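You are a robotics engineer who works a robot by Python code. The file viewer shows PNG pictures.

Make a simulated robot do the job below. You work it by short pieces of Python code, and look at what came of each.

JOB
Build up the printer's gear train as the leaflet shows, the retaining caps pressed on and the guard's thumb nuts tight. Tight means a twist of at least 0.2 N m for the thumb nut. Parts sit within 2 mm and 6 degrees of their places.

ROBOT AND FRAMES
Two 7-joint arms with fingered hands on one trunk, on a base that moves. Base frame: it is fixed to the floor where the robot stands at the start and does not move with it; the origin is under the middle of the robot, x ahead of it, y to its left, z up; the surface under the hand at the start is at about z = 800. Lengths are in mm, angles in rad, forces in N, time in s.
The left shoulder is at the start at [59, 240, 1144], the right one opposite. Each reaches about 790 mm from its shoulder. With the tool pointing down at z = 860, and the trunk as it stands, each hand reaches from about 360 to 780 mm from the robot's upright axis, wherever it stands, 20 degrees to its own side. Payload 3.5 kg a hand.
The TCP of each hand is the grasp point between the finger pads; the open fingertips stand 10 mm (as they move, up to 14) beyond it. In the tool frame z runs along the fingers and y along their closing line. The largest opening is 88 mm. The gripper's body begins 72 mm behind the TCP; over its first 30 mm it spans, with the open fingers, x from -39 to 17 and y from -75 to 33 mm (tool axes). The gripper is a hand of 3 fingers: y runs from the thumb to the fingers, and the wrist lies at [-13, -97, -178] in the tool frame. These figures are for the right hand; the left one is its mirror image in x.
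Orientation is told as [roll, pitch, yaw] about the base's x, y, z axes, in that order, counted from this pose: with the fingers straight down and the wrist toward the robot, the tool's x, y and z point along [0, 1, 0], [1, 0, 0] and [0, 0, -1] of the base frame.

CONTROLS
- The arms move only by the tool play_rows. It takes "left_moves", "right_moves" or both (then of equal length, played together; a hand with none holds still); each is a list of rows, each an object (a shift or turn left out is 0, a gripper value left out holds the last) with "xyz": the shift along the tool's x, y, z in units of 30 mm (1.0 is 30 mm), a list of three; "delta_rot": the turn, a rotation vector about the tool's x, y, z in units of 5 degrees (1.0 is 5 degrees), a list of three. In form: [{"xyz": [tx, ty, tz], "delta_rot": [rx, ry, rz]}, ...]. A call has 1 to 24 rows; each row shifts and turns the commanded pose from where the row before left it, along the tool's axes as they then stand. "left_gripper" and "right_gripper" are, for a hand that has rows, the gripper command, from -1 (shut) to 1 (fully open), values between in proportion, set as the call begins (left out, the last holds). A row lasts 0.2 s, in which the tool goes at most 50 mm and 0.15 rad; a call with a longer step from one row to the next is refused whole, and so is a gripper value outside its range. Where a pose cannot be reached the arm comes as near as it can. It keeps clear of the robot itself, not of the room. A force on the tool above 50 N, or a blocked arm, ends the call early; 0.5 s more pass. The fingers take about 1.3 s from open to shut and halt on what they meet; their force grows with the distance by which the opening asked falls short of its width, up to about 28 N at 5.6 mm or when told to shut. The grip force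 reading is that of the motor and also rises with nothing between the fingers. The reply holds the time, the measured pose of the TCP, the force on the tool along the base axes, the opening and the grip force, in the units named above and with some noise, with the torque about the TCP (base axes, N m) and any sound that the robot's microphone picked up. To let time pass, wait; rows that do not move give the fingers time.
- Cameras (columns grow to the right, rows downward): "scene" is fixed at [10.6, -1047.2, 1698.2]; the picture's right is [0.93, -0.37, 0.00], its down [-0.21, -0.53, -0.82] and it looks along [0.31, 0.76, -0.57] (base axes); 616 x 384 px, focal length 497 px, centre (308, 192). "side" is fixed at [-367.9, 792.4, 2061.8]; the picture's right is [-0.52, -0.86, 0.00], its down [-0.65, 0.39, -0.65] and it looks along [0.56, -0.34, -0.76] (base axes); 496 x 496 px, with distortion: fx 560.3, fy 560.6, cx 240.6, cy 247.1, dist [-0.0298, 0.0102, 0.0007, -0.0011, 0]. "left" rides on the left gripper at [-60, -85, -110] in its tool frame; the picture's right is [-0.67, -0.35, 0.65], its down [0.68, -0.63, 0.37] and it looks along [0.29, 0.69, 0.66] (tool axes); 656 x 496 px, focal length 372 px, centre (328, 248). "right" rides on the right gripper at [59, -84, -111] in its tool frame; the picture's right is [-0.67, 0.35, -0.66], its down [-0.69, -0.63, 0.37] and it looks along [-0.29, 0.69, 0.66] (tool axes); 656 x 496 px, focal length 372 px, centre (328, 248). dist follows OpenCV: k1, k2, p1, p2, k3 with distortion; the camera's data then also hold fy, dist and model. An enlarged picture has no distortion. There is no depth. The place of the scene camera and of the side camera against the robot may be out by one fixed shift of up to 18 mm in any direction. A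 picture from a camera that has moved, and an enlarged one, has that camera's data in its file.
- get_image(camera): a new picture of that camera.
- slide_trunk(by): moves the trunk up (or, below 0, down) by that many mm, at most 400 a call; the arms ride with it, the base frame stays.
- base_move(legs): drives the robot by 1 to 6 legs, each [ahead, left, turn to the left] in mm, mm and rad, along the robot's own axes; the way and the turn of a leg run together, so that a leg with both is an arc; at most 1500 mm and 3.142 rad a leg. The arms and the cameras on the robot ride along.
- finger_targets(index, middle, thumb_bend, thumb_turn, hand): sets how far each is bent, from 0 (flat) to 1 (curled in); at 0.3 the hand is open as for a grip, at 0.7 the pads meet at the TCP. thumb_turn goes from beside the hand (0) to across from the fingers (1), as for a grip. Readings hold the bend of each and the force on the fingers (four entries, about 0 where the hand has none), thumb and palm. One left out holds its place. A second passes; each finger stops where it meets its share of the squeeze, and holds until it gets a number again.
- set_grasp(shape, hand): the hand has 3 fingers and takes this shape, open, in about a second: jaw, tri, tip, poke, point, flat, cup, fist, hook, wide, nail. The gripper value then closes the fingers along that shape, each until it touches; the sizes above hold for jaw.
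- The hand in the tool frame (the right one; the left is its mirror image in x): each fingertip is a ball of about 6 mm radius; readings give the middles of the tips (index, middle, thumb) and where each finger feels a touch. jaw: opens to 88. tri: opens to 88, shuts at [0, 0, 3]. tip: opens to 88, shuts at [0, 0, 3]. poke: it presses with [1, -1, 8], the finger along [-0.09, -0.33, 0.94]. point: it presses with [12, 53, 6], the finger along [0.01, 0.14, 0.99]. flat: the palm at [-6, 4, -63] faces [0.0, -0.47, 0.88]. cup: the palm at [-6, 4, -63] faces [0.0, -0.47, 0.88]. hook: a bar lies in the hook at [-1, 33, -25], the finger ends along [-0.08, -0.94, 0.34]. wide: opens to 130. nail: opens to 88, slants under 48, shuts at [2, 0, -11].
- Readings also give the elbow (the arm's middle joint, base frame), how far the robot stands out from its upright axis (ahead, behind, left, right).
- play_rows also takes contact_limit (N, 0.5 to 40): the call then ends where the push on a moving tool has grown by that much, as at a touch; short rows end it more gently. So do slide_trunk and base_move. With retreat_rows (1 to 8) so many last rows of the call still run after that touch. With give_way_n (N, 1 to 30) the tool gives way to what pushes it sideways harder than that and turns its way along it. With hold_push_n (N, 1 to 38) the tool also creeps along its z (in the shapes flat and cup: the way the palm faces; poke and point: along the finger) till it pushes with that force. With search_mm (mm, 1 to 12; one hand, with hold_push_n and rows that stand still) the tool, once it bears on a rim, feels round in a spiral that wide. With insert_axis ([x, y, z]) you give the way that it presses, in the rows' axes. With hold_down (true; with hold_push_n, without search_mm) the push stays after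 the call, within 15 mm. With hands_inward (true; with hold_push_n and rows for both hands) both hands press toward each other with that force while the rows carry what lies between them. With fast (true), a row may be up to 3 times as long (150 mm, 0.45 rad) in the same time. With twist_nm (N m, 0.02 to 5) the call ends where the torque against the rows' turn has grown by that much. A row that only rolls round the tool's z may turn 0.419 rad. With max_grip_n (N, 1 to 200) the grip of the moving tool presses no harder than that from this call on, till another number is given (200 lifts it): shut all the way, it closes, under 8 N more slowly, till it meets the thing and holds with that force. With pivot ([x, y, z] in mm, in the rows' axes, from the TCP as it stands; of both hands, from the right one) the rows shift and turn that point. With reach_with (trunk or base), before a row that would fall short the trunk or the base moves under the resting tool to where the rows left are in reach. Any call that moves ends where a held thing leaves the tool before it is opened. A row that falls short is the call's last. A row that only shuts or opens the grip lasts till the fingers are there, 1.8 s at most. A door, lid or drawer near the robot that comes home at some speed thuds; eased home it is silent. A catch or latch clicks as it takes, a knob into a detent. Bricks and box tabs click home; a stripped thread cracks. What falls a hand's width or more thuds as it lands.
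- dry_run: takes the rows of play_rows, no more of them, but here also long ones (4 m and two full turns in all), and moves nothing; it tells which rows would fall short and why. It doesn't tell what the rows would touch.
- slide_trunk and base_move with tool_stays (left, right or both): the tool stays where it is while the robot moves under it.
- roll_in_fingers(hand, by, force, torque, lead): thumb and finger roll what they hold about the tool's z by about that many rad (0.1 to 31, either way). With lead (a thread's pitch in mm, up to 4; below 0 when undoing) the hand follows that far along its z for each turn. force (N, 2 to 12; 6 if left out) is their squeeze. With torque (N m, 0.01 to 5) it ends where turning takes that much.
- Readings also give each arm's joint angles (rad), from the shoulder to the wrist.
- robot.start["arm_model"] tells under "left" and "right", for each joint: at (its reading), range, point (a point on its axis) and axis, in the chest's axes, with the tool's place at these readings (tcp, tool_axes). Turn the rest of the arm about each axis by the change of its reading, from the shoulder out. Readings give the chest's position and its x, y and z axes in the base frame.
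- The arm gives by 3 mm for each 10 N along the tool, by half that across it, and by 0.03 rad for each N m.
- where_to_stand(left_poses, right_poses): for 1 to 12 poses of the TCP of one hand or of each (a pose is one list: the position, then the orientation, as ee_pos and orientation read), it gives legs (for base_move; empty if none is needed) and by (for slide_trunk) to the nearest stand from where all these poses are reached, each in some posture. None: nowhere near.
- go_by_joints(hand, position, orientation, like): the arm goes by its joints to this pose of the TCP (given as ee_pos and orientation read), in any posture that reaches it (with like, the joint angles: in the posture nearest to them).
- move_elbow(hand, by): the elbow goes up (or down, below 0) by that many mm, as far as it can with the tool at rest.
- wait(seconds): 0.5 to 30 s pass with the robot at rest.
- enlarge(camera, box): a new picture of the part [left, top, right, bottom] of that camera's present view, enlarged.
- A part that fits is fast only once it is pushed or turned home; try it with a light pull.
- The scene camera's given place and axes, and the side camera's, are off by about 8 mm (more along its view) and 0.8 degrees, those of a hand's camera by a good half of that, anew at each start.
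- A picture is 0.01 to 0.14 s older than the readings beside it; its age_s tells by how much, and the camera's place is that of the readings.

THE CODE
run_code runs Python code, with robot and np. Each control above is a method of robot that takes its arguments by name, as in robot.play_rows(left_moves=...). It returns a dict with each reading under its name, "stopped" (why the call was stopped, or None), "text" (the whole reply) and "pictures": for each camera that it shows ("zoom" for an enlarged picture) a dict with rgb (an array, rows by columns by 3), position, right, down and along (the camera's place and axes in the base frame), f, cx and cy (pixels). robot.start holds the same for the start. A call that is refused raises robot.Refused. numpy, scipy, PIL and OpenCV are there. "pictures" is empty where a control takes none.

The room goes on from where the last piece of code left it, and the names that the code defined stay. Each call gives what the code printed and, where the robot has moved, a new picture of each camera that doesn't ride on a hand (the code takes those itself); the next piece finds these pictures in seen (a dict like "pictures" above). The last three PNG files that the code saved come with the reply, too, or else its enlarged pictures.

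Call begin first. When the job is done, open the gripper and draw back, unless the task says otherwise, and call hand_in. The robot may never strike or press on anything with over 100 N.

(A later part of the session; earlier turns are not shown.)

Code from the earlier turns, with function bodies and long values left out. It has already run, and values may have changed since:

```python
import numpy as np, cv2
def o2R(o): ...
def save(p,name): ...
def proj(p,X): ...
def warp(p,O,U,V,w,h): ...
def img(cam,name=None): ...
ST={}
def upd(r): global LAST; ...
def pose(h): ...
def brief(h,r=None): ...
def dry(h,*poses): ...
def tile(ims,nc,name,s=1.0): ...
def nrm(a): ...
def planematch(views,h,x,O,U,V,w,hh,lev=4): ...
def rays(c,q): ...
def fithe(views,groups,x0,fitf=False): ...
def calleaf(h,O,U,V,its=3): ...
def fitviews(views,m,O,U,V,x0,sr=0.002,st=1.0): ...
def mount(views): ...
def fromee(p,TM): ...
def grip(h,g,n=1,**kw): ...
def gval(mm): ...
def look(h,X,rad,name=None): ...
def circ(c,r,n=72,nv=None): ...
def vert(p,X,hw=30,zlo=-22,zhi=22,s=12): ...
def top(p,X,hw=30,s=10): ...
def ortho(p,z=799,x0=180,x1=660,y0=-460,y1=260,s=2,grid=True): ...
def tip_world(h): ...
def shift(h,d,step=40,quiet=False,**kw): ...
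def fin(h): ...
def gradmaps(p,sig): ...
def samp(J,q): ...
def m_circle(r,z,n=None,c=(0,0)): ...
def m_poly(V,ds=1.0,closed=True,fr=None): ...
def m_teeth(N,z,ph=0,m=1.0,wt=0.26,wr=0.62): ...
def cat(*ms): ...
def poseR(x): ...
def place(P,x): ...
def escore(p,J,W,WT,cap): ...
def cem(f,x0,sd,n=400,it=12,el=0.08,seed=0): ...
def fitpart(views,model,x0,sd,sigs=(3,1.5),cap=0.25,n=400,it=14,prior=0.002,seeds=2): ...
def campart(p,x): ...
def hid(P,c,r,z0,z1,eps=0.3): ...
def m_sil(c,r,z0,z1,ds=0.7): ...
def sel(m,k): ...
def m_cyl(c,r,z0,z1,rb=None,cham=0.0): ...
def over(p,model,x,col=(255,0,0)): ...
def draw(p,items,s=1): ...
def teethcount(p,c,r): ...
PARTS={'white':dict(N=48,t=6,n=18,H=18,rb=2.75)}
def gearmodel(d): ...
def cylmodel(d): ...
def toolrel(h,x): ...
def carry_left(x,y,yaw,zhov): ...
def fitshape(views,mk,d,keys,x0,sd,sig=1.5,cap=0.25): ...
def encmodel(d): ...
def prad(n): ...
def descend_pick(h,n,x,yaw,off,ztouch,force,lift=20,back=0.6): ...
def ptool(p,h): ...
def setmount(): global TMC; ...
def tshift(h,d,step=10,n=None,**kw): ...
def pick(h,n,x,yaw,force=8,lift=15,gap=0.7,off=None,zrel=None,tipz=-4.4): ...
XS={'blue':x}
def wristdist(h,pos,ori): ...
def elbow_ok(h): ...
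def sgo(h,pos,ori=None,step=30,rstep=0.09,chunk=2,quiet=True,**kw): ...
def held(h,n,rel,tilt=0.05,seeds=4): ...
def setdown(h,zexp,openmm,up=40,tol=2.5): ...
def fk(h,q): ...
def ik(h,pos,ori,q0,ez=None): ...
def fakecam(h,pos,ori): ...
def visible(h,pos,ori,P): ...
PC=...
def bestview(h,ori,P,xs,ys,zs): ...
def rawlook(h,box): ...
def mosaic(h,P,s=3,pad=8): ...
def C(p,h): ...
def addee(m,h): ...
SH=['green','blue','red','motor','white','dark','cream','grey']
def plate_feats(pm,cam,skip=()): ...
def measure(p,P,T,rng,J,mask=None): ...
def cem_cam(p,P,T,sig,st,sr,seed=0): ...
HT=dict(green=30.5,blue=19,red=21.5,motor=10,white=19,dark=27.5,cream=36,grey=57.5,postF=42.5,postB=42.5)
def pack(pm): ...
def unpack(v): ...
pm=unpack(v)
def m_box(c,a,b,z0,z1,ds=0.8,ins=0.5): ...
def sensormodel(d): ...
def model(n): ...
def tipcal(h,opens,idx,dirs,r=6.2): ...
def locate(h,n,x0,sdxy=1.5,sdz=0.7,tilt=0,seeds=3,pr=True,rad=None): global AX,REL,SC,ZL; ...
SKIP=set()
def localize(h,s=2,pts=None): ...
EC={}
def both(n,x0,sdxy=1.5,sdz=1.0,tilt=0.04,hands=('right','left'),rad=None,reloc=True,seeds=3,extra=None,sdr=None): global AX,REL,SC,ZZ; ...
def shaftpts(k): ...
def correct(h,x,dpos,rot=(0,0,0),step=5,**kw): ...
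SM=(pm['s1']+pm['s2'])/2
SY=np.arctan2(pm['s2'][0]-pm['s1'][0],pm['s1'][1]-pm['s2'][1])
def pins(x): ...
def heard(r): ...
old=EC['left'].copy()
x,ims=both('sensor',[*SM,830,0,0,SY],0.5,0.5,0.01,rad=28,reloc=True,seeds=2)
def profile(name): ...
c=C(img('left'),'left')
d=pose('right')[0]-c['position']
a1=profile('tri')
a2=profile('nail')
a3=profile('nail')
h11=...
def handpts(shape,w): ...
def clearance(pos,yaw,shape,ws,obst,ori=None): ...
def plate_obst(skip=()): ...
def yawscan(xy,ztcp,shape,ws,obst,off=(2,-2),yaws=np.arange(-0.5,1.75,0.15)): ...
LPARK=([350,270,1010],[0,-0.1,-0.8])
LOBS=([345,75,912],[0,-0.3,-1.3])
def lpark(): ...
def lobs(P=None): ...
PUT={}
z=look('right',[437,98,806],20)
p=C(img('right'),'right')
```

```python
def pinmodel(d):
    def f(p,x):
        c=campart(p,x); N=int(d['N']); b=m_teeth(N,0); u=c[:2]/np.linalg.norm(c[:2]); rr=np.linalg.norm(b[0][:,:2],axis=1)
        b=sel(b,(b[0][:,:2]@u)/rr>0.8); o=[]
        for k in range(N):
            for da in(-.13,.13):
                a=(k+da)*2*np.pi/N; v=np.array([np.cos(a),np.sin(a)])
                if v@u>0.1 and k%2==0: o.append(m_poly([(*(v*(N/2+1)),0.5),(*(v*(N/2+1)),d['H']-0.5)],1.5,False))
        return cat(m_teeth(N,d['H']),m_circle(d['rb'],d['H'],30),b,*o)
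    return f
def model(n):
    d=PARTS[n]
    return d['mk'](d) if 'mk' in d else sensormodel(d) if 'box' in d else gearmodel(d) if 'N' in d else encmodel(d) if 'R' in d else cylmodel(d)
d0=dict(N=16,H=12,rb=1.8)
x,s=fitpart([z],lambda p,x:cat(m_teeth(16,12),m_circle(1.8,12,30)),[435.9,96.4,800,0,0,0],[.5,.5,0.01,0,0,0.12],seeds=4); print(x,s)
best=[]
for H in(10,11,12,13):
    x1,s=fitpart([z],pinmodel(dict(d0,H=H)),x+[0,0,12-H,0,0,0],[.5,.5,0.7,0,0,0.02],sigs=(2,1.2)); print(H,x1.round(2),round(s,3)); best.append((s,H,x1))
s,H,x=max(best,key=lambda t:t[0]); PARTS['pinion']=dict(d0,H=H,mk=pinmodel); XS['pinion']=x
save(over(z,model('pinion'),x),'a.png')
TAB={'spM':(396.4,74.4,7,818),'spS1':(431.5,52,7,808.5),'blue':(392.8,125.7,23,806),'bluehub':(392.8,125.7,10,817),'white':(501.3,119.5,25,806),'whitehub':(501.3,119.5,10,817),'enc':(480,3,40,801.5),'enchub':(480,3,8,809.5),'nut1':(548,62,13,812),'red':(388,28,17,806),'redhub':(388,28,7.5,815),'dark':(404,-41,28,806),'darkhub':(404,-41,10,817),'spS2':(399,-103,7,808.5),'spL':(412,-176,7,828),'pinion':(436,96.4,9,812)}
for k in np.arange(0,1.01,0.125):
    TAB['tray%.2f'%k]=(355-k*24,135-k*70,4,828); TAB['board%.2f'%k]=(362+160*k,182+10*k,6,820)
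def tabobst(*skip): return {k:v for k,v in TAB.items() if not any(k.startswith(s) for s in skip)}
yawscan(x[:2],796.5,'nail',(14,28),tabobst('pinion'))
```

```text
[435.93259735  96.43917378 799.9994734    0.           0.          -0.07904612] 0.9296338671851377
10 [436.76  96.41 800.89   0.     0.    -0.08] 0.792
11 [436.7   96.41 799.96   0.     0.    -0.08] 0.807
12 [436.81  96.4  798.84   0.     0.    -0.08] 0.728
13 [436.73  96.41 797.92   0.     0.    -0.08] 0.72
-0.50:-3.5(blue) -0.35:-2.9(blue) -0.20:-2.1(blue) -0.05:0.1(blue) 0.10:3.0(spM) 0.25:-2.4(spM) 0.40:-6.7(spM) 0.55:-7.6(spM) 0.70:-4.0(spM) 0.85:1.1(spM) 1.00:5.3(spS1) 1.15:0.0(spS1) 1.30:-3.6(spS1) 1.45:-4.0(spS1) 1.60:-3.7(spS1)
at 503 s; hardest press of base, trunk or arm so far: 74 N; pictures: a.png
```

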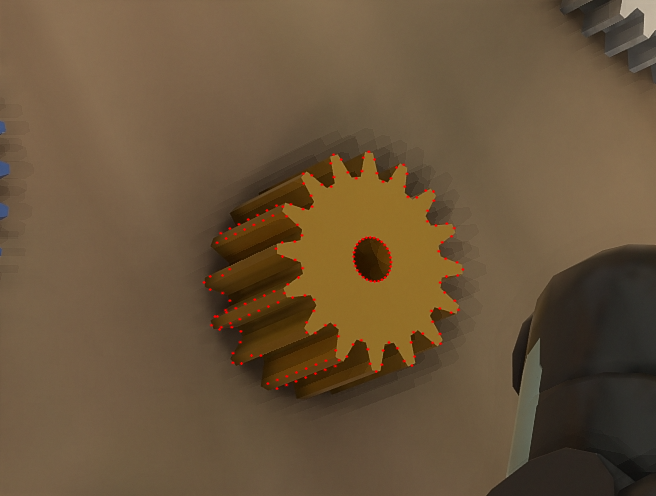

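```python
h12=r'''
def pick(h,n,x,yaw,force=8,lift=15,off=None,zrel=None,tipz=-3.8,gap=0.7,sdz=0.4,zbase=None):
    "nail pick; zrel: wanted tool z of the part's bottom"
    d=PARTS[n]; off=off or (2.0,-1.8); zrel=(tipz+d.get('t',0)+gap) if zrel is None else zrel
    hub=d['H']-(zrel-tipz); R=o2R([0,0,yaw]); ims=[]
    tg=x[:3]-R@np.array([off[0],off[1],zrel+hub+6])
    if not sgo(h,tg,[0,0,yaw],step=15,chunk=6): return None,ims
    x,a=locate(h,n,x,2,sdz,seeds=4)
    def fix(x):
        x=x.copy()
        if zbase is not None: x[2]=zbase
        return x
    for i,up in enumerate((hub+2,2.5,0,0,0,0,0)):
        e=REL-[off[0],off[1],zrel+up]
        if up==0 and abs(e[0])<0.4 and abs(e[1])<0.9 and abs(e[2])<0.6: break
        if up==hub+2 and np.hypot(*e[:2])<2: continue
        r=tshift(h,pose(h)[1]@(e*(0.75 if i>2 else 1)),step=4,contact_limit=3)
        if r['stopped']:
            print('touch',brief(h),fin(h),'REL',REL,'e',e); tshift(h,[0,0,2.5]); x,a=locate(h,n,x,1,sdz); return None,[a]
        x,a=locate(h,n,fix(x),1,sdz,seeds=2,pr=False)
    print('before grip',REL.round(2),'score %.2f'%SC,x.round(2)); ims.append(a)
    if abs(REL[0]-off[0])>0.8: print('NOT CENTRED'); return None,ims
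    grip(h,-1,8,max_grip_n=force); print('F',ST[h+'_wrist_force'],'open',ST[h+'_opening'],fin(h))
    z0=pose(h)[0]; tshift(h,[0,0,lift],step=5)
    x=x.copy(); x[:3]+=pose(h)[0]-z0
    x,a=locate(h,n,x,1.5,0.7,0.04); ims.append(a); print(fin(h))
    return x,ims
def guess(h='right',x=None):
    p,R=pose(h); a=R@AX; ph=0 if x is None else x[5]
    return np.r_[p+R@REL,-a[1],a[0],ph]
def carry(xy,zb,yaw,ztravel=905,via=None):
    "bring the held part's bottom over xy at height zb"
    p,R=pose('right'); R1=o2R([0,0,yaw]); tg=np.r_[xy[:2],zb]-R1@REL; zt=max(ztravel,tg[2])
    ok=sgo('right',[p[0],p[1],max(zt,p[2])],None,chunk=5,step=20)
    for v in (via or []): ok=ok and sgo('right',[v[0],v[1],zt],[0,0,v[2]],chunk=4,step=25)
    ok=ok and sgo('right',[tg[0],tg[1],zt],[0,0,yaw],chunk=4,step=25)
    print(fin('right'))
    ok=ok and lobs()
    return ok and sgo('right',tg,None,chunk=8,step=6,contact_limit=4)
def align(n,x,xy,zb,tol=0.3,tiltol=0.02,its=6,extra=None,ph=None,phtol=0.02,rad=None,first=True):
    ims=None
    if first: x,ims=both(n,x,1.5,1,0.03,extra=extra,rad=rad,seeds=4)
    for i in range(its):
        d=np.r_[xy[:2],zb]-x[:3]; rot=np.array([-x[3],-x[4],0 if ph is None else ph(x)])
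        if np.hypot(*d[:2])<tol and abs(d[2])<1 and np.abs(rot[:2]).max()<tiltol and abs(rot[2])<phtol: break
        rot[np.abs(rot)<[tiltol*.7,tiltol*.7,phtol*.7]]=0
        g=0.75 if np.hypot(*d[:2])<1 else 1
        x=correct('right',x,d*[g,g,1],rot,contact_limit=4)
        x,ims=both(n,x,0.8,0.6,0.015,extra=extra,seeds=2,rad=rad)
    print('left over',(x[:3]-np.r_[xy[:2],zb]).round(2),x[3:5].round(3))
    return x,ims
def lower(dz,lim=4,step=0.75,piece=3,stop=None):
    z0=pose('right')[0][2]; done=0
    while done<dz-1e-6:
        d=min(piece,dz-done); r=tshift('right',[0,0,-d],step=step,contact_limit=lim); done+=d
        print('  cmd %.1f z %.1f F %s'%(done,ST['right_ee_pos'][2],ST['right_wrist_force']),heard(r),'STOP' if r['stopped'] else '')
        if r['stopped'] or ST['right_wrist_force'][2]>(stop or lim): break
    return z0-pose('right')[0][2]
'''
open('h12.py','w').write(h12); exec(h12)
print(dry('right',([437,98,820],[0,0,1.0]),([437,98,796],[0,0,1.0])).split('\n')[0])
grip('right',gval(28),2)
x,ims=pick('right','pinion',XS['pinion'],1.0,force=8,zrel=-2.8)
tile(ims,2,'a.png')
```

```text
every row is in reach
pinion [437.29  95.72 800.32] [ 0.     0.    -0.081] score 0.58 in tool [ 2.39 -3.69 13.51] [0.002 0.002]
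before grip [ 2.28 -2.07 -2.97] score 0.68 [437.25  95.78 799.44   0.     0.    -0.08]
F [0.4, -0.1, 0.2] open 9.3 tips [[2.6, 9.0, -10.4], [-6.4, -1.6, -47.7], [2.0, -13.8, -12.3]] f [6.4, 0.0, 0.0, 0.0, 6.4, 0.0] touch [[1.7, 5.3, -9.3], None, [2.5, -9.7, -9.6]]
pinion [434.29  95.21 816.23] [-0.04   0.043 -0.233] score 0.50 in tool [ 2.76 -2.8  -3.49] [-0.012  0.059]
tips [[2.6, 9.0, -10.4], [-6.8, -2.0, -48.7], [2.0, -13.8, -12.3]] f [6.4, 0.1, 0.0, 0.1, 6.3, 0.0] touch [[2.2, 4.9, -9.0], None, [3.3, -9.0, -10.0]]
at 511 s; hardest press of base, trunk or arm so far: 74 N; pictures: scene, side, a.png
```

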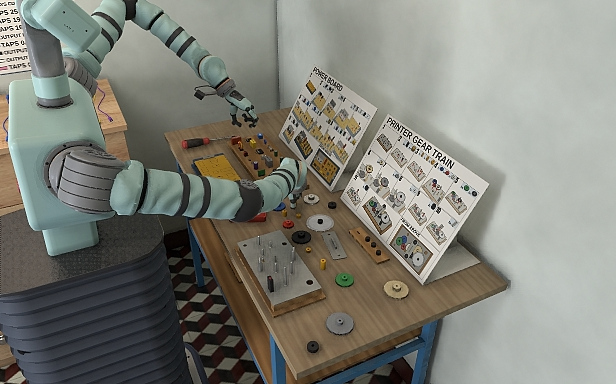

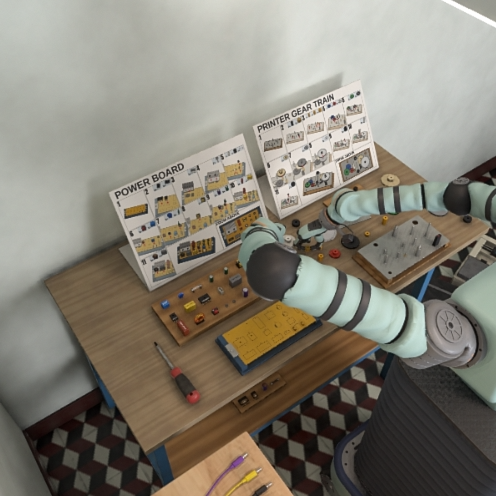

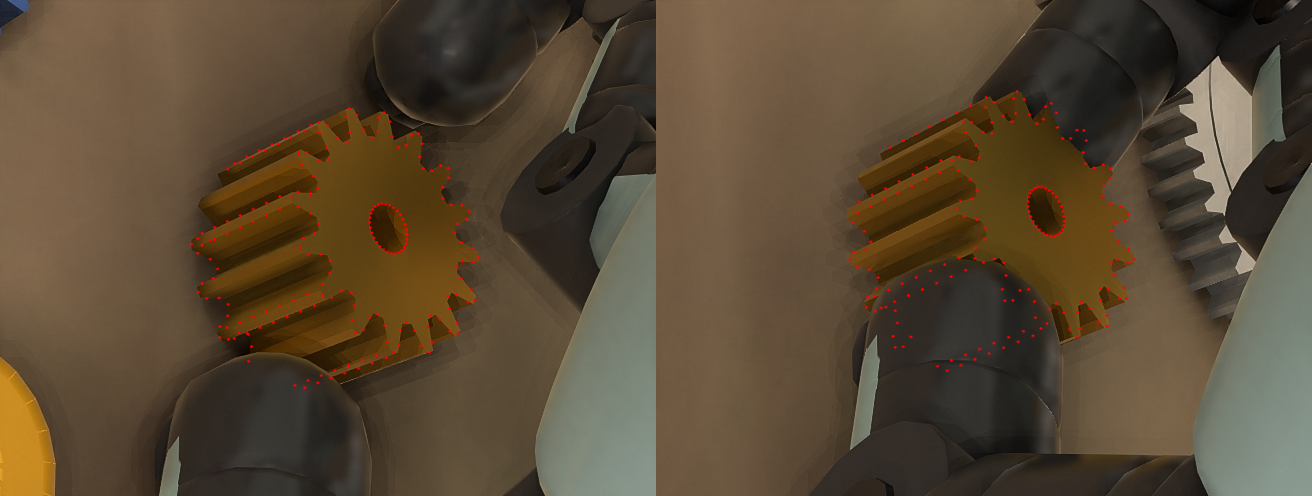

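```python
ph0=x[5]; yaw0=1.0
if carry(pm['motor'],848,0.36,ztravel=885,via=[(360,-30,0.6)]):
    x=guess(); x[5]=ph0+0.36-yaw0
    x,ims=align('pinion',x,pm['motor'],842,extra=shaftpts('motor'))
    tile(ims,2,'a.png'); print(ST['left_joint angles'],ST['left_elbow'],ST['right_joint angles'])
```

```text
tips [[2.9, 9.9, -11.0], [-6.8, -2.0, -48.7], [3.7, -13.1, -10.5]] f [6.5, 0.0, 0.1, 0.0, 6.3, 0.1] touch [[2.0, 5.0, -9.6], None, [3.6, -9.5, -10.7]]
pinion [ 266.32 -126.12  847.99] [ 0.02   0.058 -0.922] score 0.58 in tool [ 3.4  -3.95 -4.19] loc r 0.70/486 l 0.48/832
pinion [ 263.78 -124.89  842.77] [ 0.012  0.001 -0.928] score 0.53 in tool [ 3.46 -3.95 -4.21] loc r 0.72/473 l 0.48/832
pinion [ 265.41 -124.14  841.3 ] [ 0.012  0.003 -0.927] score 0.54 in tool [ 3.5  -3.97 -4.22] loc r 0.72/474 l 0.46/832
pinion [ 265.33 -126.07  842.16] [ 0.012  0.002 -0.927] score 0.54 in tool [ 3.5  -3.99 -4.25] loc r 0.71/476 l 0.47/832
pinion [ 265.97 -124.91  841.86] [ 0.013  0.001 -0.929] score 0.54 in tool [ 3.48 -3.94 -4.2 ] loc r 0.74/477 l 0.46/832
pinion [ 265.14 -124.41  842.39] [ 0.013  0.003 -0.929] score 0.54 in tool [ 3.5  -4.   -4.23] loc r 0.73/477 l 0.47/832
pinion [ 264.87 -125.15  841.86] [ 0.012  0.002 -0.93 ] score 0.54 in tool [ 3.51 -4.   -4.24] loc r 0.71/474 l 0.47/832
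left over [-0.42 -0.18 -0.14] [0.012 0.002]
[1.491, 0.841, -1.768, 1.623, -0.555, 0.288, 1.81] [164.3, 412.8, 1205.2] [0.77, 1.091, -1.271, 2.218, 0.604, -1.265, 1.628]
at 526 s; hardest press of base, trunk or arm so far: 74 N; pictures: scene, side, a.png
```

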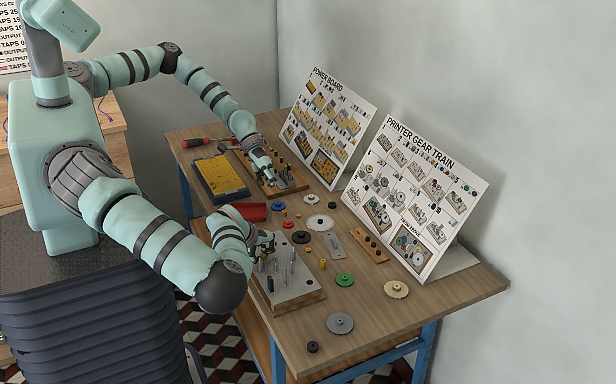

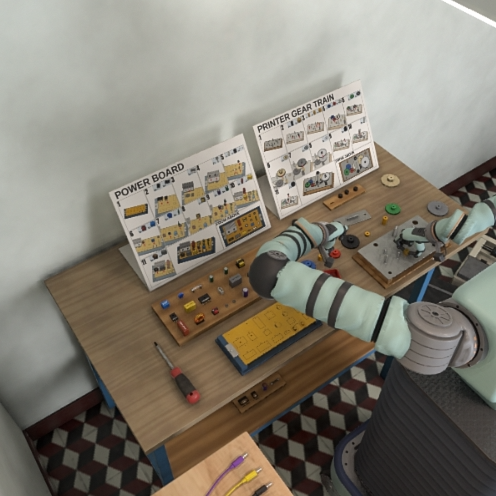

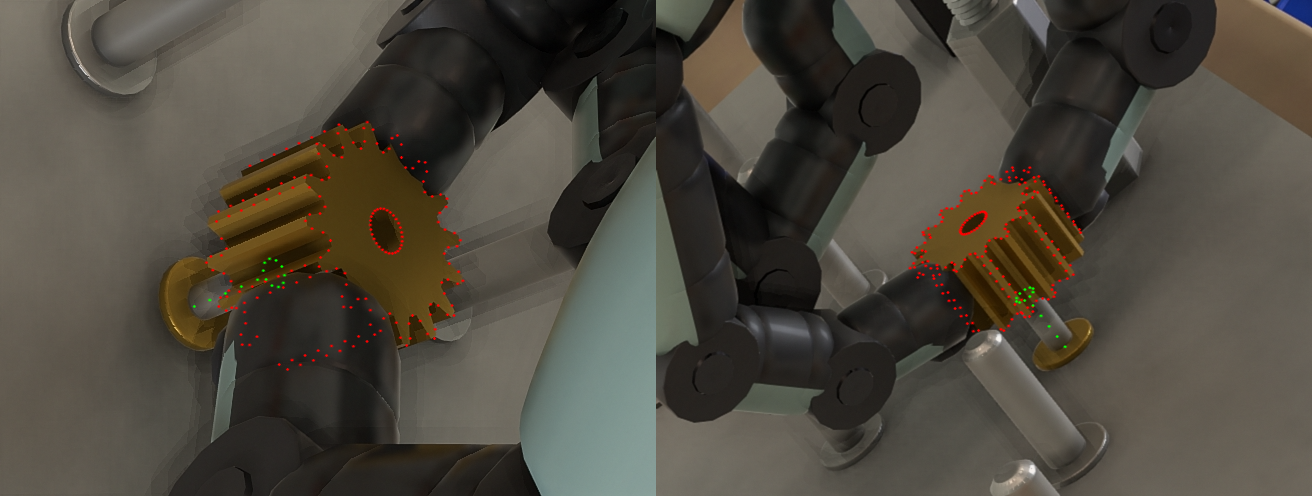

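```python
h12=h12.replace("g=0.75 if np.hypot(*d[:2])<1 else 1","g=0.55 if np.hypot(*d[:2])<1.2 else 0.8"); open('h12.py','w').write(h12); exec(h12)
x,ims=align('pinion',x,pm['motor'],840.7,extra=shaftpts('motor'),first=False,its=3,tol=0.35)
dz=lower(12,lim=4); x[2]-=dz
x,ims=both('pinion',x,0.8,1,0.02,seeds=2); print(fin('right')); tile(ims,2,'a.png')
```

```text
pinion [ 265.55 -125.51  840.83] [ 0.013  0.004 -0.928] score 0.54 in tool [ 3.52 -3.99 -4.23] loc r 0.71/475 l 0.46/832
pinion [ 265.4  -125.46  840.77] [ 0.013  0.005 -0.928] score 0.55 in tool [ 3.51 -3.99 -4.22] loc r 0.72/477 l 0.45/832
pinion [ 265.42 -125.46  840.8 ] [ 0.013  0.002 -0.928] score 0.55 in tool [ 3.52 -3.99 -4.24] loc r 0.73/476 l 0.46/832
left over [ 0.14 -0.49  0.1 ] [0.013 0.002]
  cmd 3.0 z 834.2 F [0.0, 0.2, -0.1] [] 
  cmd 6.0 z 832.4 F [0.3, -0.5, -0.6] [] 
  cmd 9.0 z 828.9 F [0.7, -0.1, 0.0] [] 
  cmd 12.0 z 826.5 F [0.5, -1.5, 2.2] ['heard: snap'] STOP
pinion [ 265.3  -124.9   831.08] [-0.     0.003 -0.935] score 0.58 in tool [ 3.44 -4.18 -4.69] loc r 0.70/478 l 0.43/832
tips [[2.8, 8.3, -11.6], [-6.8, -2.0, -48.7], [2.2, -14.2, -10.8]] f [7.9, 0.0, 0.0, 0.0, 8.0, 0.1] touch [[0.7, 5.2, -8.9], None, [2.8, -10.3, -10.7]]
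at 532 s; hardest press of base, trunk or arm so far: 74 N; pictures: scene, side, a.png
```

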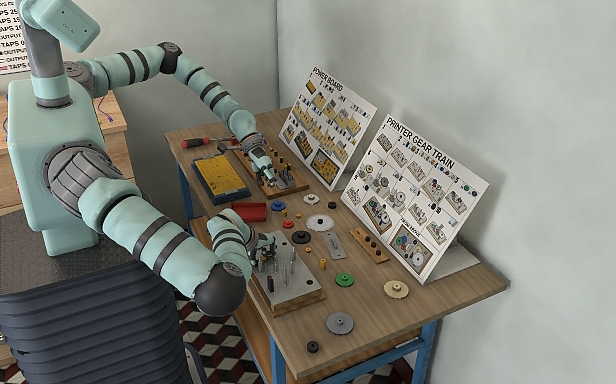

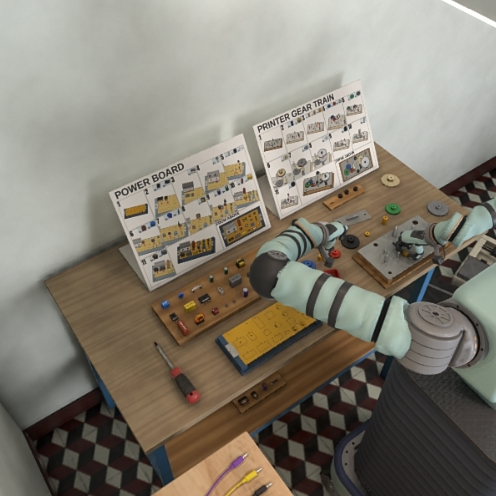

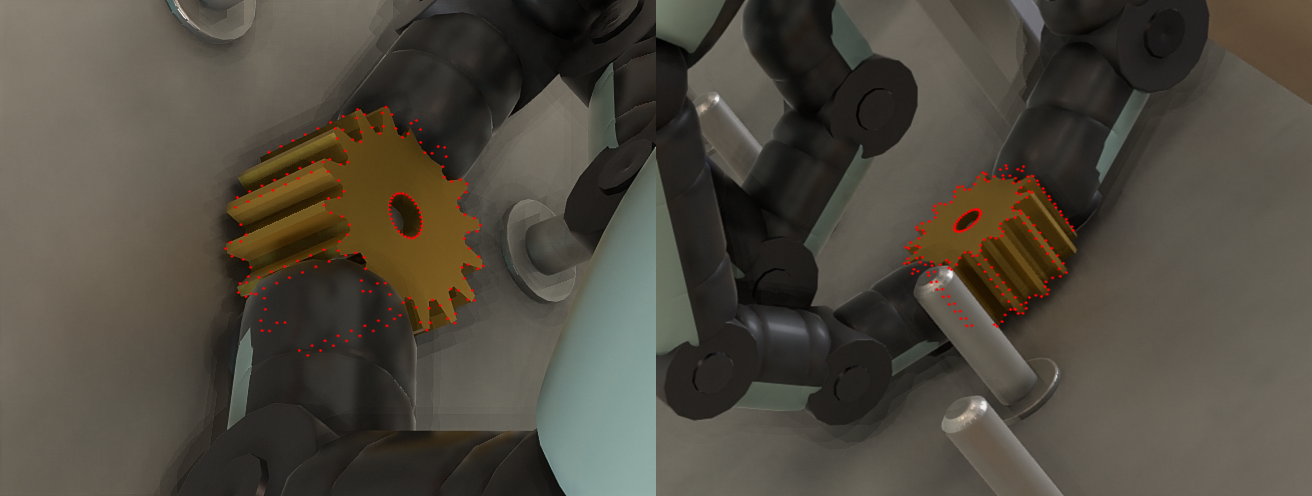

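```python
def release(w,up=50):
    grip('right',gval(w),3); f=np.array(ST['right_finger forces']); 
    if f.max()>1: print('finger touches',fin('right'))
    r=tshift('right',[0,0,8],step=2,contact_limit=4)
    if not r['stopped']: r=tshift('right',[0,0,up-8],step=6,contact_limit=4)
    if r['stopped']: print('STOP',brief('right'),fin('right'))
    return not r['stopped']
release(24,35)
x,ims=both('pinion',x,0.4,0.5,0.01,seeds=2); DONE={'pinion':x}; SKIP.add('motor'); PUT['pinion']=(*pm['motor'],9,842); del TAB['pinion']
for k,H in (('green',8.5),('dark',8.5),('cream',18),('grey',27.5)):
    for zb in (831,838,846):
        print(k,zb,end=': '); yawscan(pm[k],zb+(-3 if H<10 else H-8-10.5),'nail',(8,20),plate_obst([k]),yaws=np.arange(-0.3,1.75,0.2))
save(ims[0],'a.png')
```

```text
pinion [ 265.37 -124.91  831.08] [-0.    -0.002 -0.934] score 0.66 in tool [ 4.77 -7.74 29.75] loc r 0.64/501 l 0.45/832
green 831: -0.30:-1.5(blue) -0.10:0.2(blue) 0.10:4.4(blue) 0.30:8.4(blue) 0.50:11.7(blue) 0.70:13.7(blue) 0.90:12.7(red) 1.10:5.8(red) 1.30:-0.4(red) 1.50:-3.2(red) 1.70:0.2(red)
green 838: -0.30:0.2(blue) -0.10:6.1(blue) 0.10:8.9(blue) 0.30:11.9(blue) 0.50:14.6(blue) 0.70:16.3(blue) 0.90:13.3(red) 1.10:6.5(red) 1.30:0.4(red) 1.50:-2.4(red) 1.70:0.9(red)
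green 846: -0.30:2.7(blue) -0.10:7.4(blue) 0.10:12.1(blue) 0.30:16.2(blue) 0.50:19.5(blue) 0.70:20.8(red) 0.90:14.6(red) 1.10:8.3(red) 1.30:3.2(red) 1.50:1.3(red) 1.70:3.7(red)
dark 831: -0.30:-6.4(postFhex) -0.10:0.6(postFhex) 0.10:4.5(cream) 0.30:6.7(postBhex) 0.50:5.5(postBhex) 0.70:9.9(postBhex) 0.90:4.8(white) 1.10:-2.0(white) 1.30:-7.0(white) 1.50:-2.6(white) 1.70:0.4(white)
dark 838: -0.30:-5.5(postFhex) -0.10:1.1(postFhex) 0.10:5.2(cream) 0.30:6.9(postBhex) 0.50:5.7(postBhex) 0.70:10.0(postBhex) 0.90:4.9(white) 1.10:-1.6(white) 1.30:-5.3(white) 1.50:-2.2(white) 1.70:3.6(grey)
dark 846: -0.30:-5.1(postFhex) -0.10:1.6(postFhex) 0.10:6.0(cream) 0.30:9.5(postB) 0.50:8.3(postB) 0.70:12.3(white) 0.90:6.7(white) 1.10:1.9(white) 1.30:0.0(white) 1.50:1.6(white) 1.70:3.6(grey)
cream 831: -0.30:-1.6(dark) -0.10:5.3(dark) 0.10:12.0(dark) 0.30:7.1(grey) 0.50:1.5(grey) 0.70:-3.9(grey) 0.90:-6.3(grey) 1.10:-5.8(postBhex) 1.30:-1.3(postBhex) 1.50:7.1(postBhex) 1.70:12.2(postBhex)
cream 838: -0.30:-1.2(dark) -0.10:5.7(dark) 0.10:12.4(dark) 0.30:8.1(grey) 0.50:2.0(grey) 0.70:-3.9(grey) 0.90:-6.3(grey) 1.10:-3.2(postBhex) 1.30:0.2(postBhex) 1.50:7.7(postBhex) 1.70:12.7(postBhex)
cream 846: -0.30:0.2(dark) -0.10:6.6(dark) 0.10:13.1(dark) 0.30:9.8(grey) 0.50:2.8(grey) 0.70:-3.6(grey) 0.90:-5.8(grey) 1.10:-2.0(postB) 1.30:2.0(postB) 1.50:9.5(postBhex) 1.70:14.5(postBhex)
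grey 831: -0.30:-4.9(sensor+4) -0.10:-8.7(sensor+4) 0.10:-8.7(sensor-4) 0.30:-8.5(sensor-4) 0.50:-2.4(sensor-4) 0.70:-2.3(cream) 0.90:-7.0(cream) 1.10:0.0(cream) 1.30:4.4(cream) 1.50:7.1(dark) 1.70:4.4(dark)
grey 838: -0.30:-4.2(sensor+4) -0.10:-8.3(sensor+4) 0.10:-8.3(sensor-4) 0.30:-8.1(sensor-4) 0.50:-1.7(sensor-4) 0.70:-1.2(cream) 0.90:-4.2(cream) 1.10:0.8(cream) 1.30:6.4(cream) 1.50:9.7(cream) 1.70:8.8(dark)
grey 846: -0.30:-3.4(sensor+4) -0.10:-6.0(sensor+4) 0.10:-6.0(sensor-4) 0.30:-6.0(sensor-4) 0.50:-1.1(sensor-4) 0.70:2.2(cream) 0.90:0.3(cream) 1.10:3.4(cream) 1.30:9.1(cream) 1.50:14.4(cream) 1.70:13.5(dark)
at 537 s; hardest press of base, trunk or arm so far: 74 N; pictures: scene, side, a.png
```

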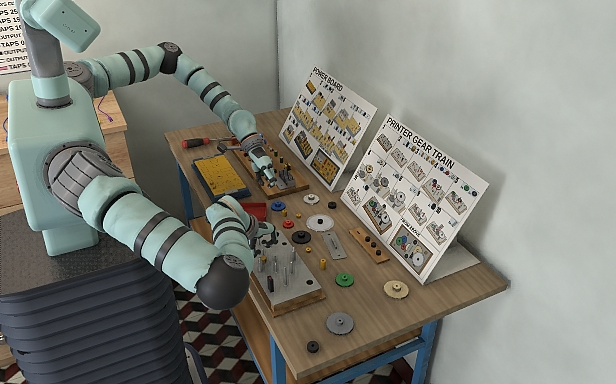

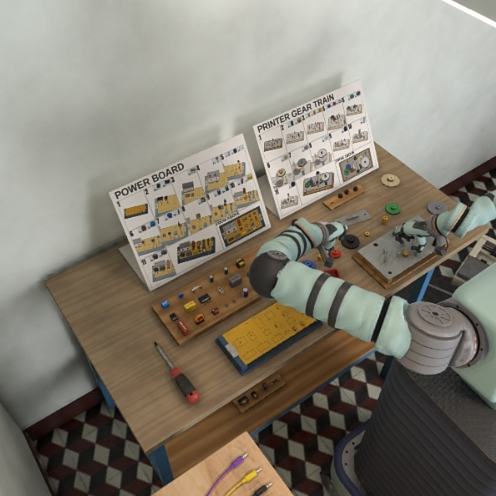

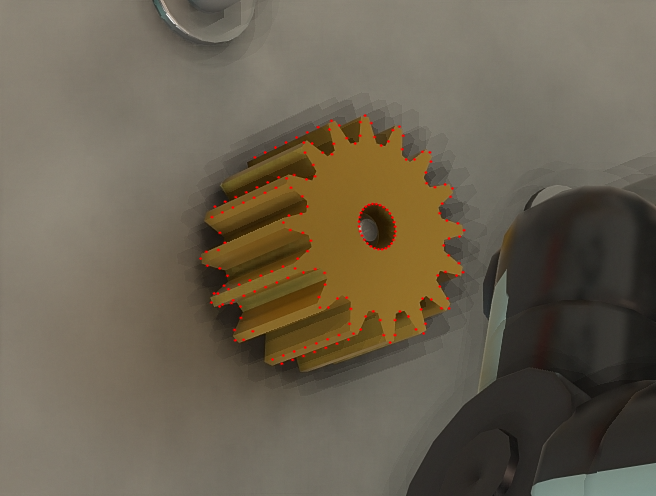

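```python
cx_,cy_,an_,L_,W_=pm['rect']; Up=np.array([np.sin(an_),-np.cos(an_)]); Vp=np.array([np.cos(an_),np.sin(an_)]); cp=np.array([cx_,cy_])
for i,u in enumerate(np.linspace(-115,115,24)): TAB['plate%d'%i]=(*(cp+Up*u+Vp*(W_/2-10)),10.5,830)
for i,u in enumerate(np.linspace(-128,128,27)): TAB['wood%d'%i]=(*(cp+Up*u+Vp*(W_/2-4)),10.5,808)
for i,v in enumerate(np.linspace(-54,54,12)): TAB['plateR%d'%i]=(*(cp+Up*115+Vp*v),10.5,830); TAB['woodR%d'%i]=(*(cp+Up*128+Vp*v),10.5,808)
TAB['postB']=(*pm['postB'],5.8,872.5)
for i,t in enumerate(np.linspace(0,1,6)): TAB['guardh%d'%i]=(476-4*t,-86-38*t,4,815)
TAB['green']=(442,-240,24,806); TAB['greenhub']=(442,-240,7.5,815)
sgo('right',[300,-125,905],None,chunk=4); sgo('right',[385,-150,880],[0,0,0.6],chunk=4,quiet=False)
x,a=locate('right','spS',[399,-103,799.7],3,0.2,seeds=5); XS['spS2']=x
PARTS['spL']=dict(r=6.85,H=27.5,rb=2.75,cham=0.2)
sgo('right',[400,-200,880],[0,0,0.6],chunk=4)
x,b=locate('right','spL',[412,-176,799.7],3,0.2,seeds=5,rad=28)
x,dd,s=fitshape([ZL],cylmodel,PARTS['spL'],['r','H'],x,[.5,.5,0,0,0,0],sig=2); print(x,dd,s); XS['spL']=x
tile([a,over(ZL,cylmodel(dd),x)],2,'a.png')
TAB['spS2']=(*XS['spS2'][:2],7,808.5); TAB['spL']=(*x[:2],7,828)
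yawscan(XS['spS2'],796.5,'nail',(8,22),tabobst('spS2')); yawscan(x,809,'nail',(8,22),tabobst('spL')); yawscan(TAB['spS1'],796.5,'nail',(8,22),tabobst('spS1')); yawscan(TAB['spM'],800,'nail',(8,22),tabobst('spM'))
```

```text
right t=538.9 pos [386.0, -150.6, 880.5] ori [-0.004, 0.003, 0.592] F [0.3, 0.9, -0.1] M [0.02, -0.01, -0.02] open 24.6 grip 0.0 stop=None elbow [135.8, -424.9, 1153.4] j [1.059, 1.136, -1.286, 1.81, 1.162, -0.801, 0.829]
spS [ 401.68 -100.6   799.66] [0. 0. 0.] score 0.85 in tool [33.7  40.24 79.65] [-0.004 -0.001]
spL [ 411.05 -176.06  799.36] [0. 0. 0.] score 0.77 in tool [12.62 22.85 81.44] [0.004 0.003]
[ 411.17678724 -176.0241131   799.36057058    0.            0.            0.        ] {'r': 6.75, 'H': 27.14, 'rb': 2.75, 'cham': 0.2} 0.8654593117304898
-0.50:2.3(wood7) -0.35:0.5(wood8) -0.20:-1.4(wood8) -0.05:-1.7(wood9) 0.10:-2.3(wood9) 0.25:-1.7(wood10) 0.40:-0.9(wood10) 0.55:0.9(wood11) 0.70:3.3(wood11) 0.85:5.9(dark) 1.00:1.6(dark) 1.15:-1.7(dark) 1.30:-3.5(dark) 1.45:-3.7(dark) 1.60:-3.8(dark)
-0.50:10.9(plate13) -0.35:8.4(plate14) -0.20:6.5(plate14) -0.05:5.5(plate15) 0.10:5.2(plate15) 0.25:5.7(plate16) 0.40:7.1(plate16) 0.55:9.1(plate17) 0.70:12.0(plate17) 0.85:15.5(plate18) 1.00:19.3(plate18) 1.15:23.3(wood20) 1.30:24.2(green) 1.45:20.5(green) 1.60:17.5(green)
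-0.50:-8.3(spM) -0.35:-5.1(spM) -0.20:-0.1(spM) -0.05:3.9(red) 0.10:0.1(red) 0.25:-1.5(red) 0.40:-2.2(red) 0.55:-2.2(red) 0.70:-1.9(red) 0.85:-0.8(red) 1.00:2.2(red) 1.15:6.7(red) 1.30:11.5(red) 1.45:10.2(enc) 1.60:6.4(enc)
-0.50:-2.2(spS1) -0.35:-0.7(spS1) -0.20:2.7(spS1) -0.05:7.1(spS1) 0.10:11.8(spS1) 0.25:15.9(tray0.88) 0.40:16.1(red) 0.55:12.3(red) 0.70:8.3(red) 0.85:4.6(red) 1.00:2.2(red) 1.15:-0.4(redhub) 1.30:-3.4(redhub) 1.45:-3.8(redhub) 1.60:-2.2(bluehub)
at 541 s; hardest press of base, trunk or arm so far: 74 N; pictures: scene, side, a.png
```

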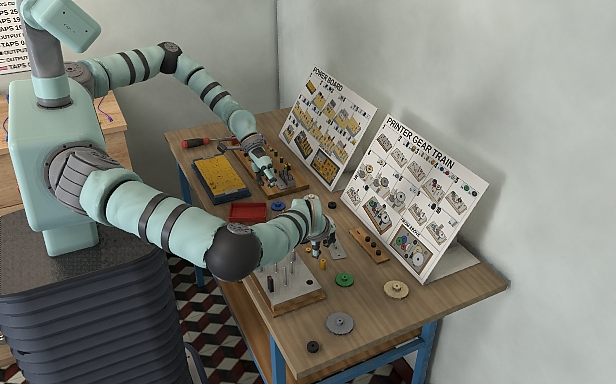

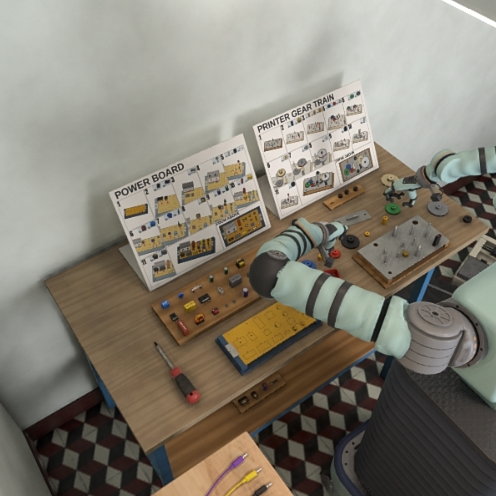

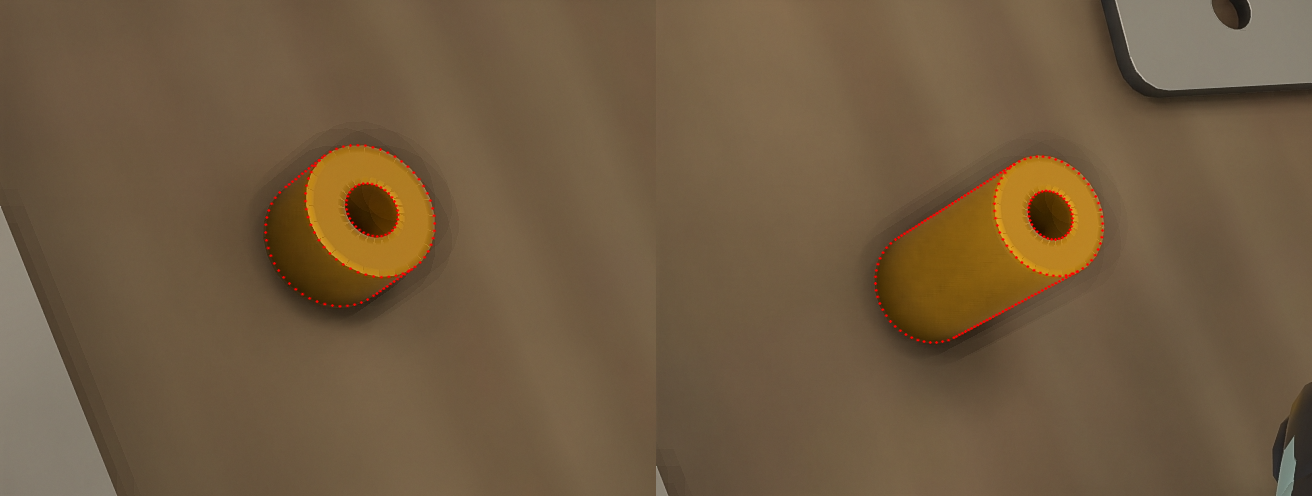

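```python
PARTS['spL'].update(r=6.78,H=27); PARTS['spM'].update(r=6.78); PARTS['spS'].update(r=6.78,H=8.9)
grip('right',gval(23),2)
x,ims=pick('right','spL',XS['spL'],1.15,force=7,zrel=8.5,off=(2.2,-1.8),zbase=799.6,sdz=0.3)
if x is not None:
    del TAB['spL']
    print(dry('right',([290,-225,925],[0,0,1.45]),([290,-225,850],[0,0,1.45])).split('\n')[0])
    if carry(pm['grey'],896,1.45,ztravel=910):
        x,ims2=align('spL',guess(),pm['grey'],889.5,extra=shaftpts('grey'),tol=0.45,rad=26)
        tile(ims+ims2,2,'a.png')
else: tile(ims,2,'a.png')
```

```text
spL [ 412.68 -177.17  799.95] [0. 0. 0.] score 0.61 in tool [ 2.68 -1.23 29.9 ] [ 0.004 -0.004]
before grip [ 2.53 -1.56  8.61] score 0.60 [ 412.15 -177.15  799.66    0.      0.      0.  ]
F [0.6, 0.1, 0.4] open 7.3 tips [[2.9, 7.3, -10.3], [-6.8, -1.3, -49.0], [1.8, -13.0, -11.5]] f [5.6, 0.1, 0.0, 0.0, 5.6, 0.0] touch [[2.0, 3.6, -9.3], None, [1.8, -8.1, -10.5]]
spL [ 409.67 -177.22  815.56] [-0.033  0.042  0.   ] score 0.63 in tool [ 3.25 -3.59  8.12] [-0.021  0.043]
tips [[2.9, 7.3, -10.3], [-6.8, -1.3, -49.0], [1.8, -13.0, -11.5]] f [5.6, 0.0, 0.0, 0.0, 5.6, 0.0] touch [[2.9, 4.3, -9.7], None, [1.2, -8.1, -10.3]]
every row is in reach
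tips [[2.9, 7.3, -10.3], [-6.8, -1.3, -49.0], [1.8, -13.0, -11.5]] f [5.5, 0.1, 0.0, 0.1, 5.5, 0.1] touch [[3.1, 3.8, -10.4], None, [1.6, -7.0, -10.2]]
spL [ 291.38 -225.12  897.59] [-0.039  0.035  0.   ] score 0.54 in tool [ 3.54 -3.75  8.01] loc r 0.56/538 l 0.56/784
spL [ 291.6  -224.85  889.19] [0.    0.008 0.   ] score 0.53 in tool [ 3.69 -3.8   7.92] loc r 0.56/568 l 0.57/784
spL [ 290.46 -225.12  889.34] [ 0.002 -0.002  0.   ] score 0.53 in tool [ 3.58 -3.73  7.91] loc r 0.57/552 l 0.56/784
left over [ 0.09 -0.03 -0.16] [ 0.002 -0.002]
at 557 s; hardest press of base, trunk or arm so far: 74 N; pictures: scene, side, a.png
```

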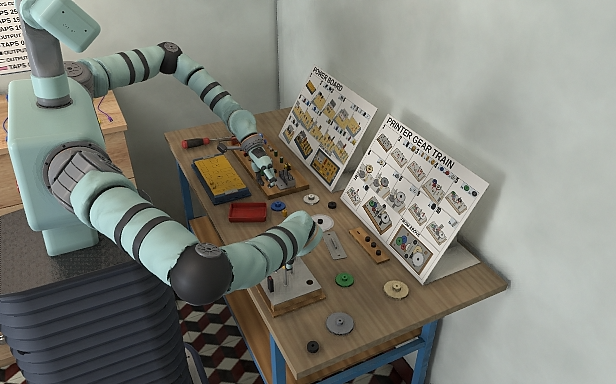

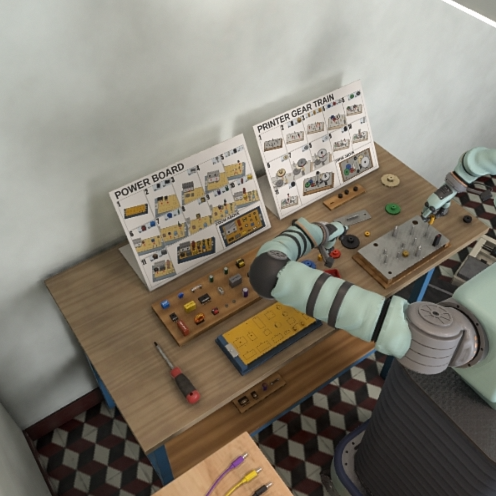

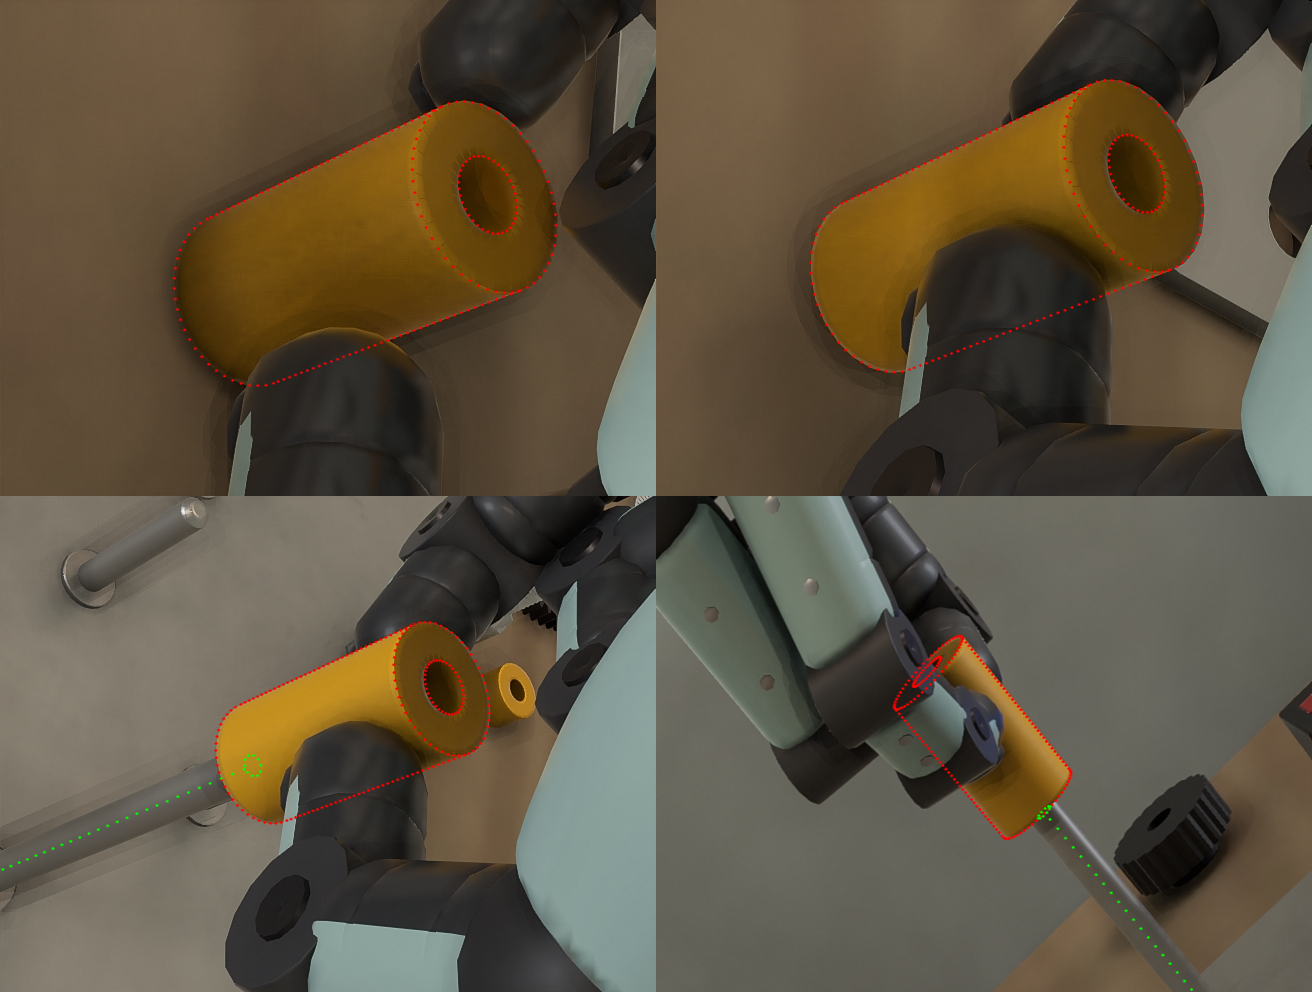

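```python
dz=lower(6,lim=4); dz+=lower(48,lim=4,step=2,piece=8) if dz>4 else 0
print(dz,fin('right')); x[2]-=dz
x,ims=both('spL',x,0.6,1,0.02,seeds=2,rad=26); tile(ims,2,'a.png')
```

```text
cmd 3.0 z 894.2 F [-0.1, 0.9, 0.2] [] 
  cmd 6.0 z 891.9 F [1.1, 0.1, 0.2] [] 
  cmd 8.0 z 884.7 F [-0.6, 1.2, 0.2] [] 
  cmd 16.0 z 874.4 F [-0.6, 1.7, 1.0] [] 
  cmd 24.0 z 867.0 F [-0.4, 2.0, 0.6] [] 
  cmd 32.0 z 859.0 F [0.7, 0.8, 1.1] [] 
  cmd 40.0 z 850.4 F [1.4, 1.2, 0.2] [] 
  cmd 48.0 z 844.1 F [0.5, 1.2, 0.4] [] 
53.10000000000002 tips [[2.1, 8.3, -10.9], [-6.8, -1.3, -49.0], [3.3, -12.5, -12.3]] f [6.5, 0.1, 0.0, 0.0, 4.7, 0.0] touch [[2.6, 4.8, -9.9], None, [2.3, -8.2, -11.1]]
spL [ 290.1  -225.59  835.29] [-0.002 -0.002  0.   ] score 0.37 in tool [ 3.49 -3.79  7.23] loc r 0.54/571 l 0.54/784
at 566 s; hardest press of base, trunk or arm so far: 74 N; pictures: scene, side, a.png
```

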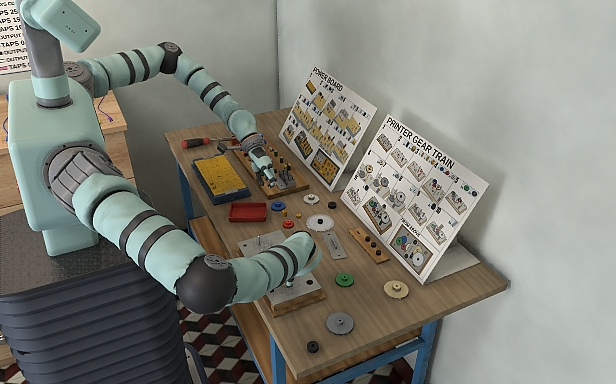

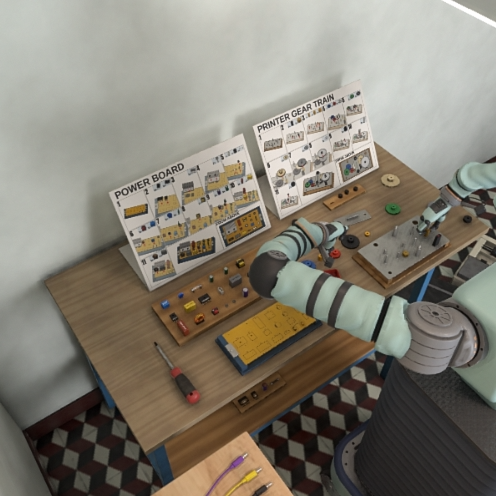

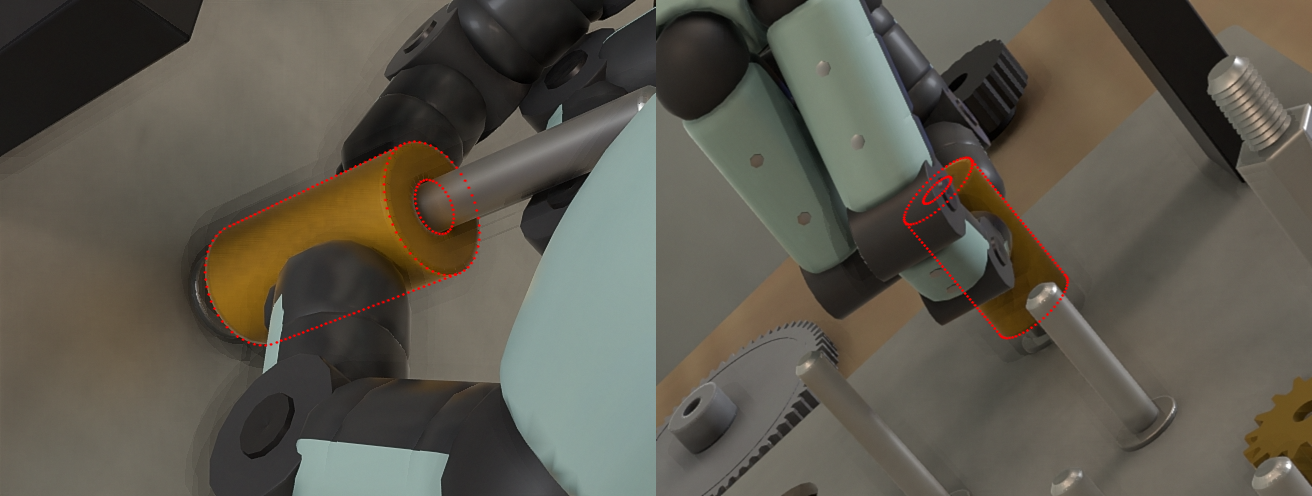

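```python
dz=lower(7,lim=3.5,piece=3.5)
if release(20,60):
    x,ims=both('spL',[*pm['grey'],831,0,0,0],0.4,0.7,0.01,seeds=2,rad=26); tile(ims,2,'a.png'); DONE['spL']=x; PUT['spL']=(*pm['grey'],7,858); SKIP.add('grey')
```

```text
cmd 3.5 z 839.2 F [0.6, 1.1, 0.1] [] 
  cmd 7.0 z 838.7 F [-0.4, 0.6, 1.4] [] STOP
spL [ 290.47 -225.43  831.2 ] [ 0.004 -0.006  0.   ] score 0.53 in tool [ 5.96 -5.99 67.23] loc r 0.54/572 l 0.55/784
at 574 s; hardest press of base, trunk or arm so far: 74 N; pictures: scene, side, a.png
```

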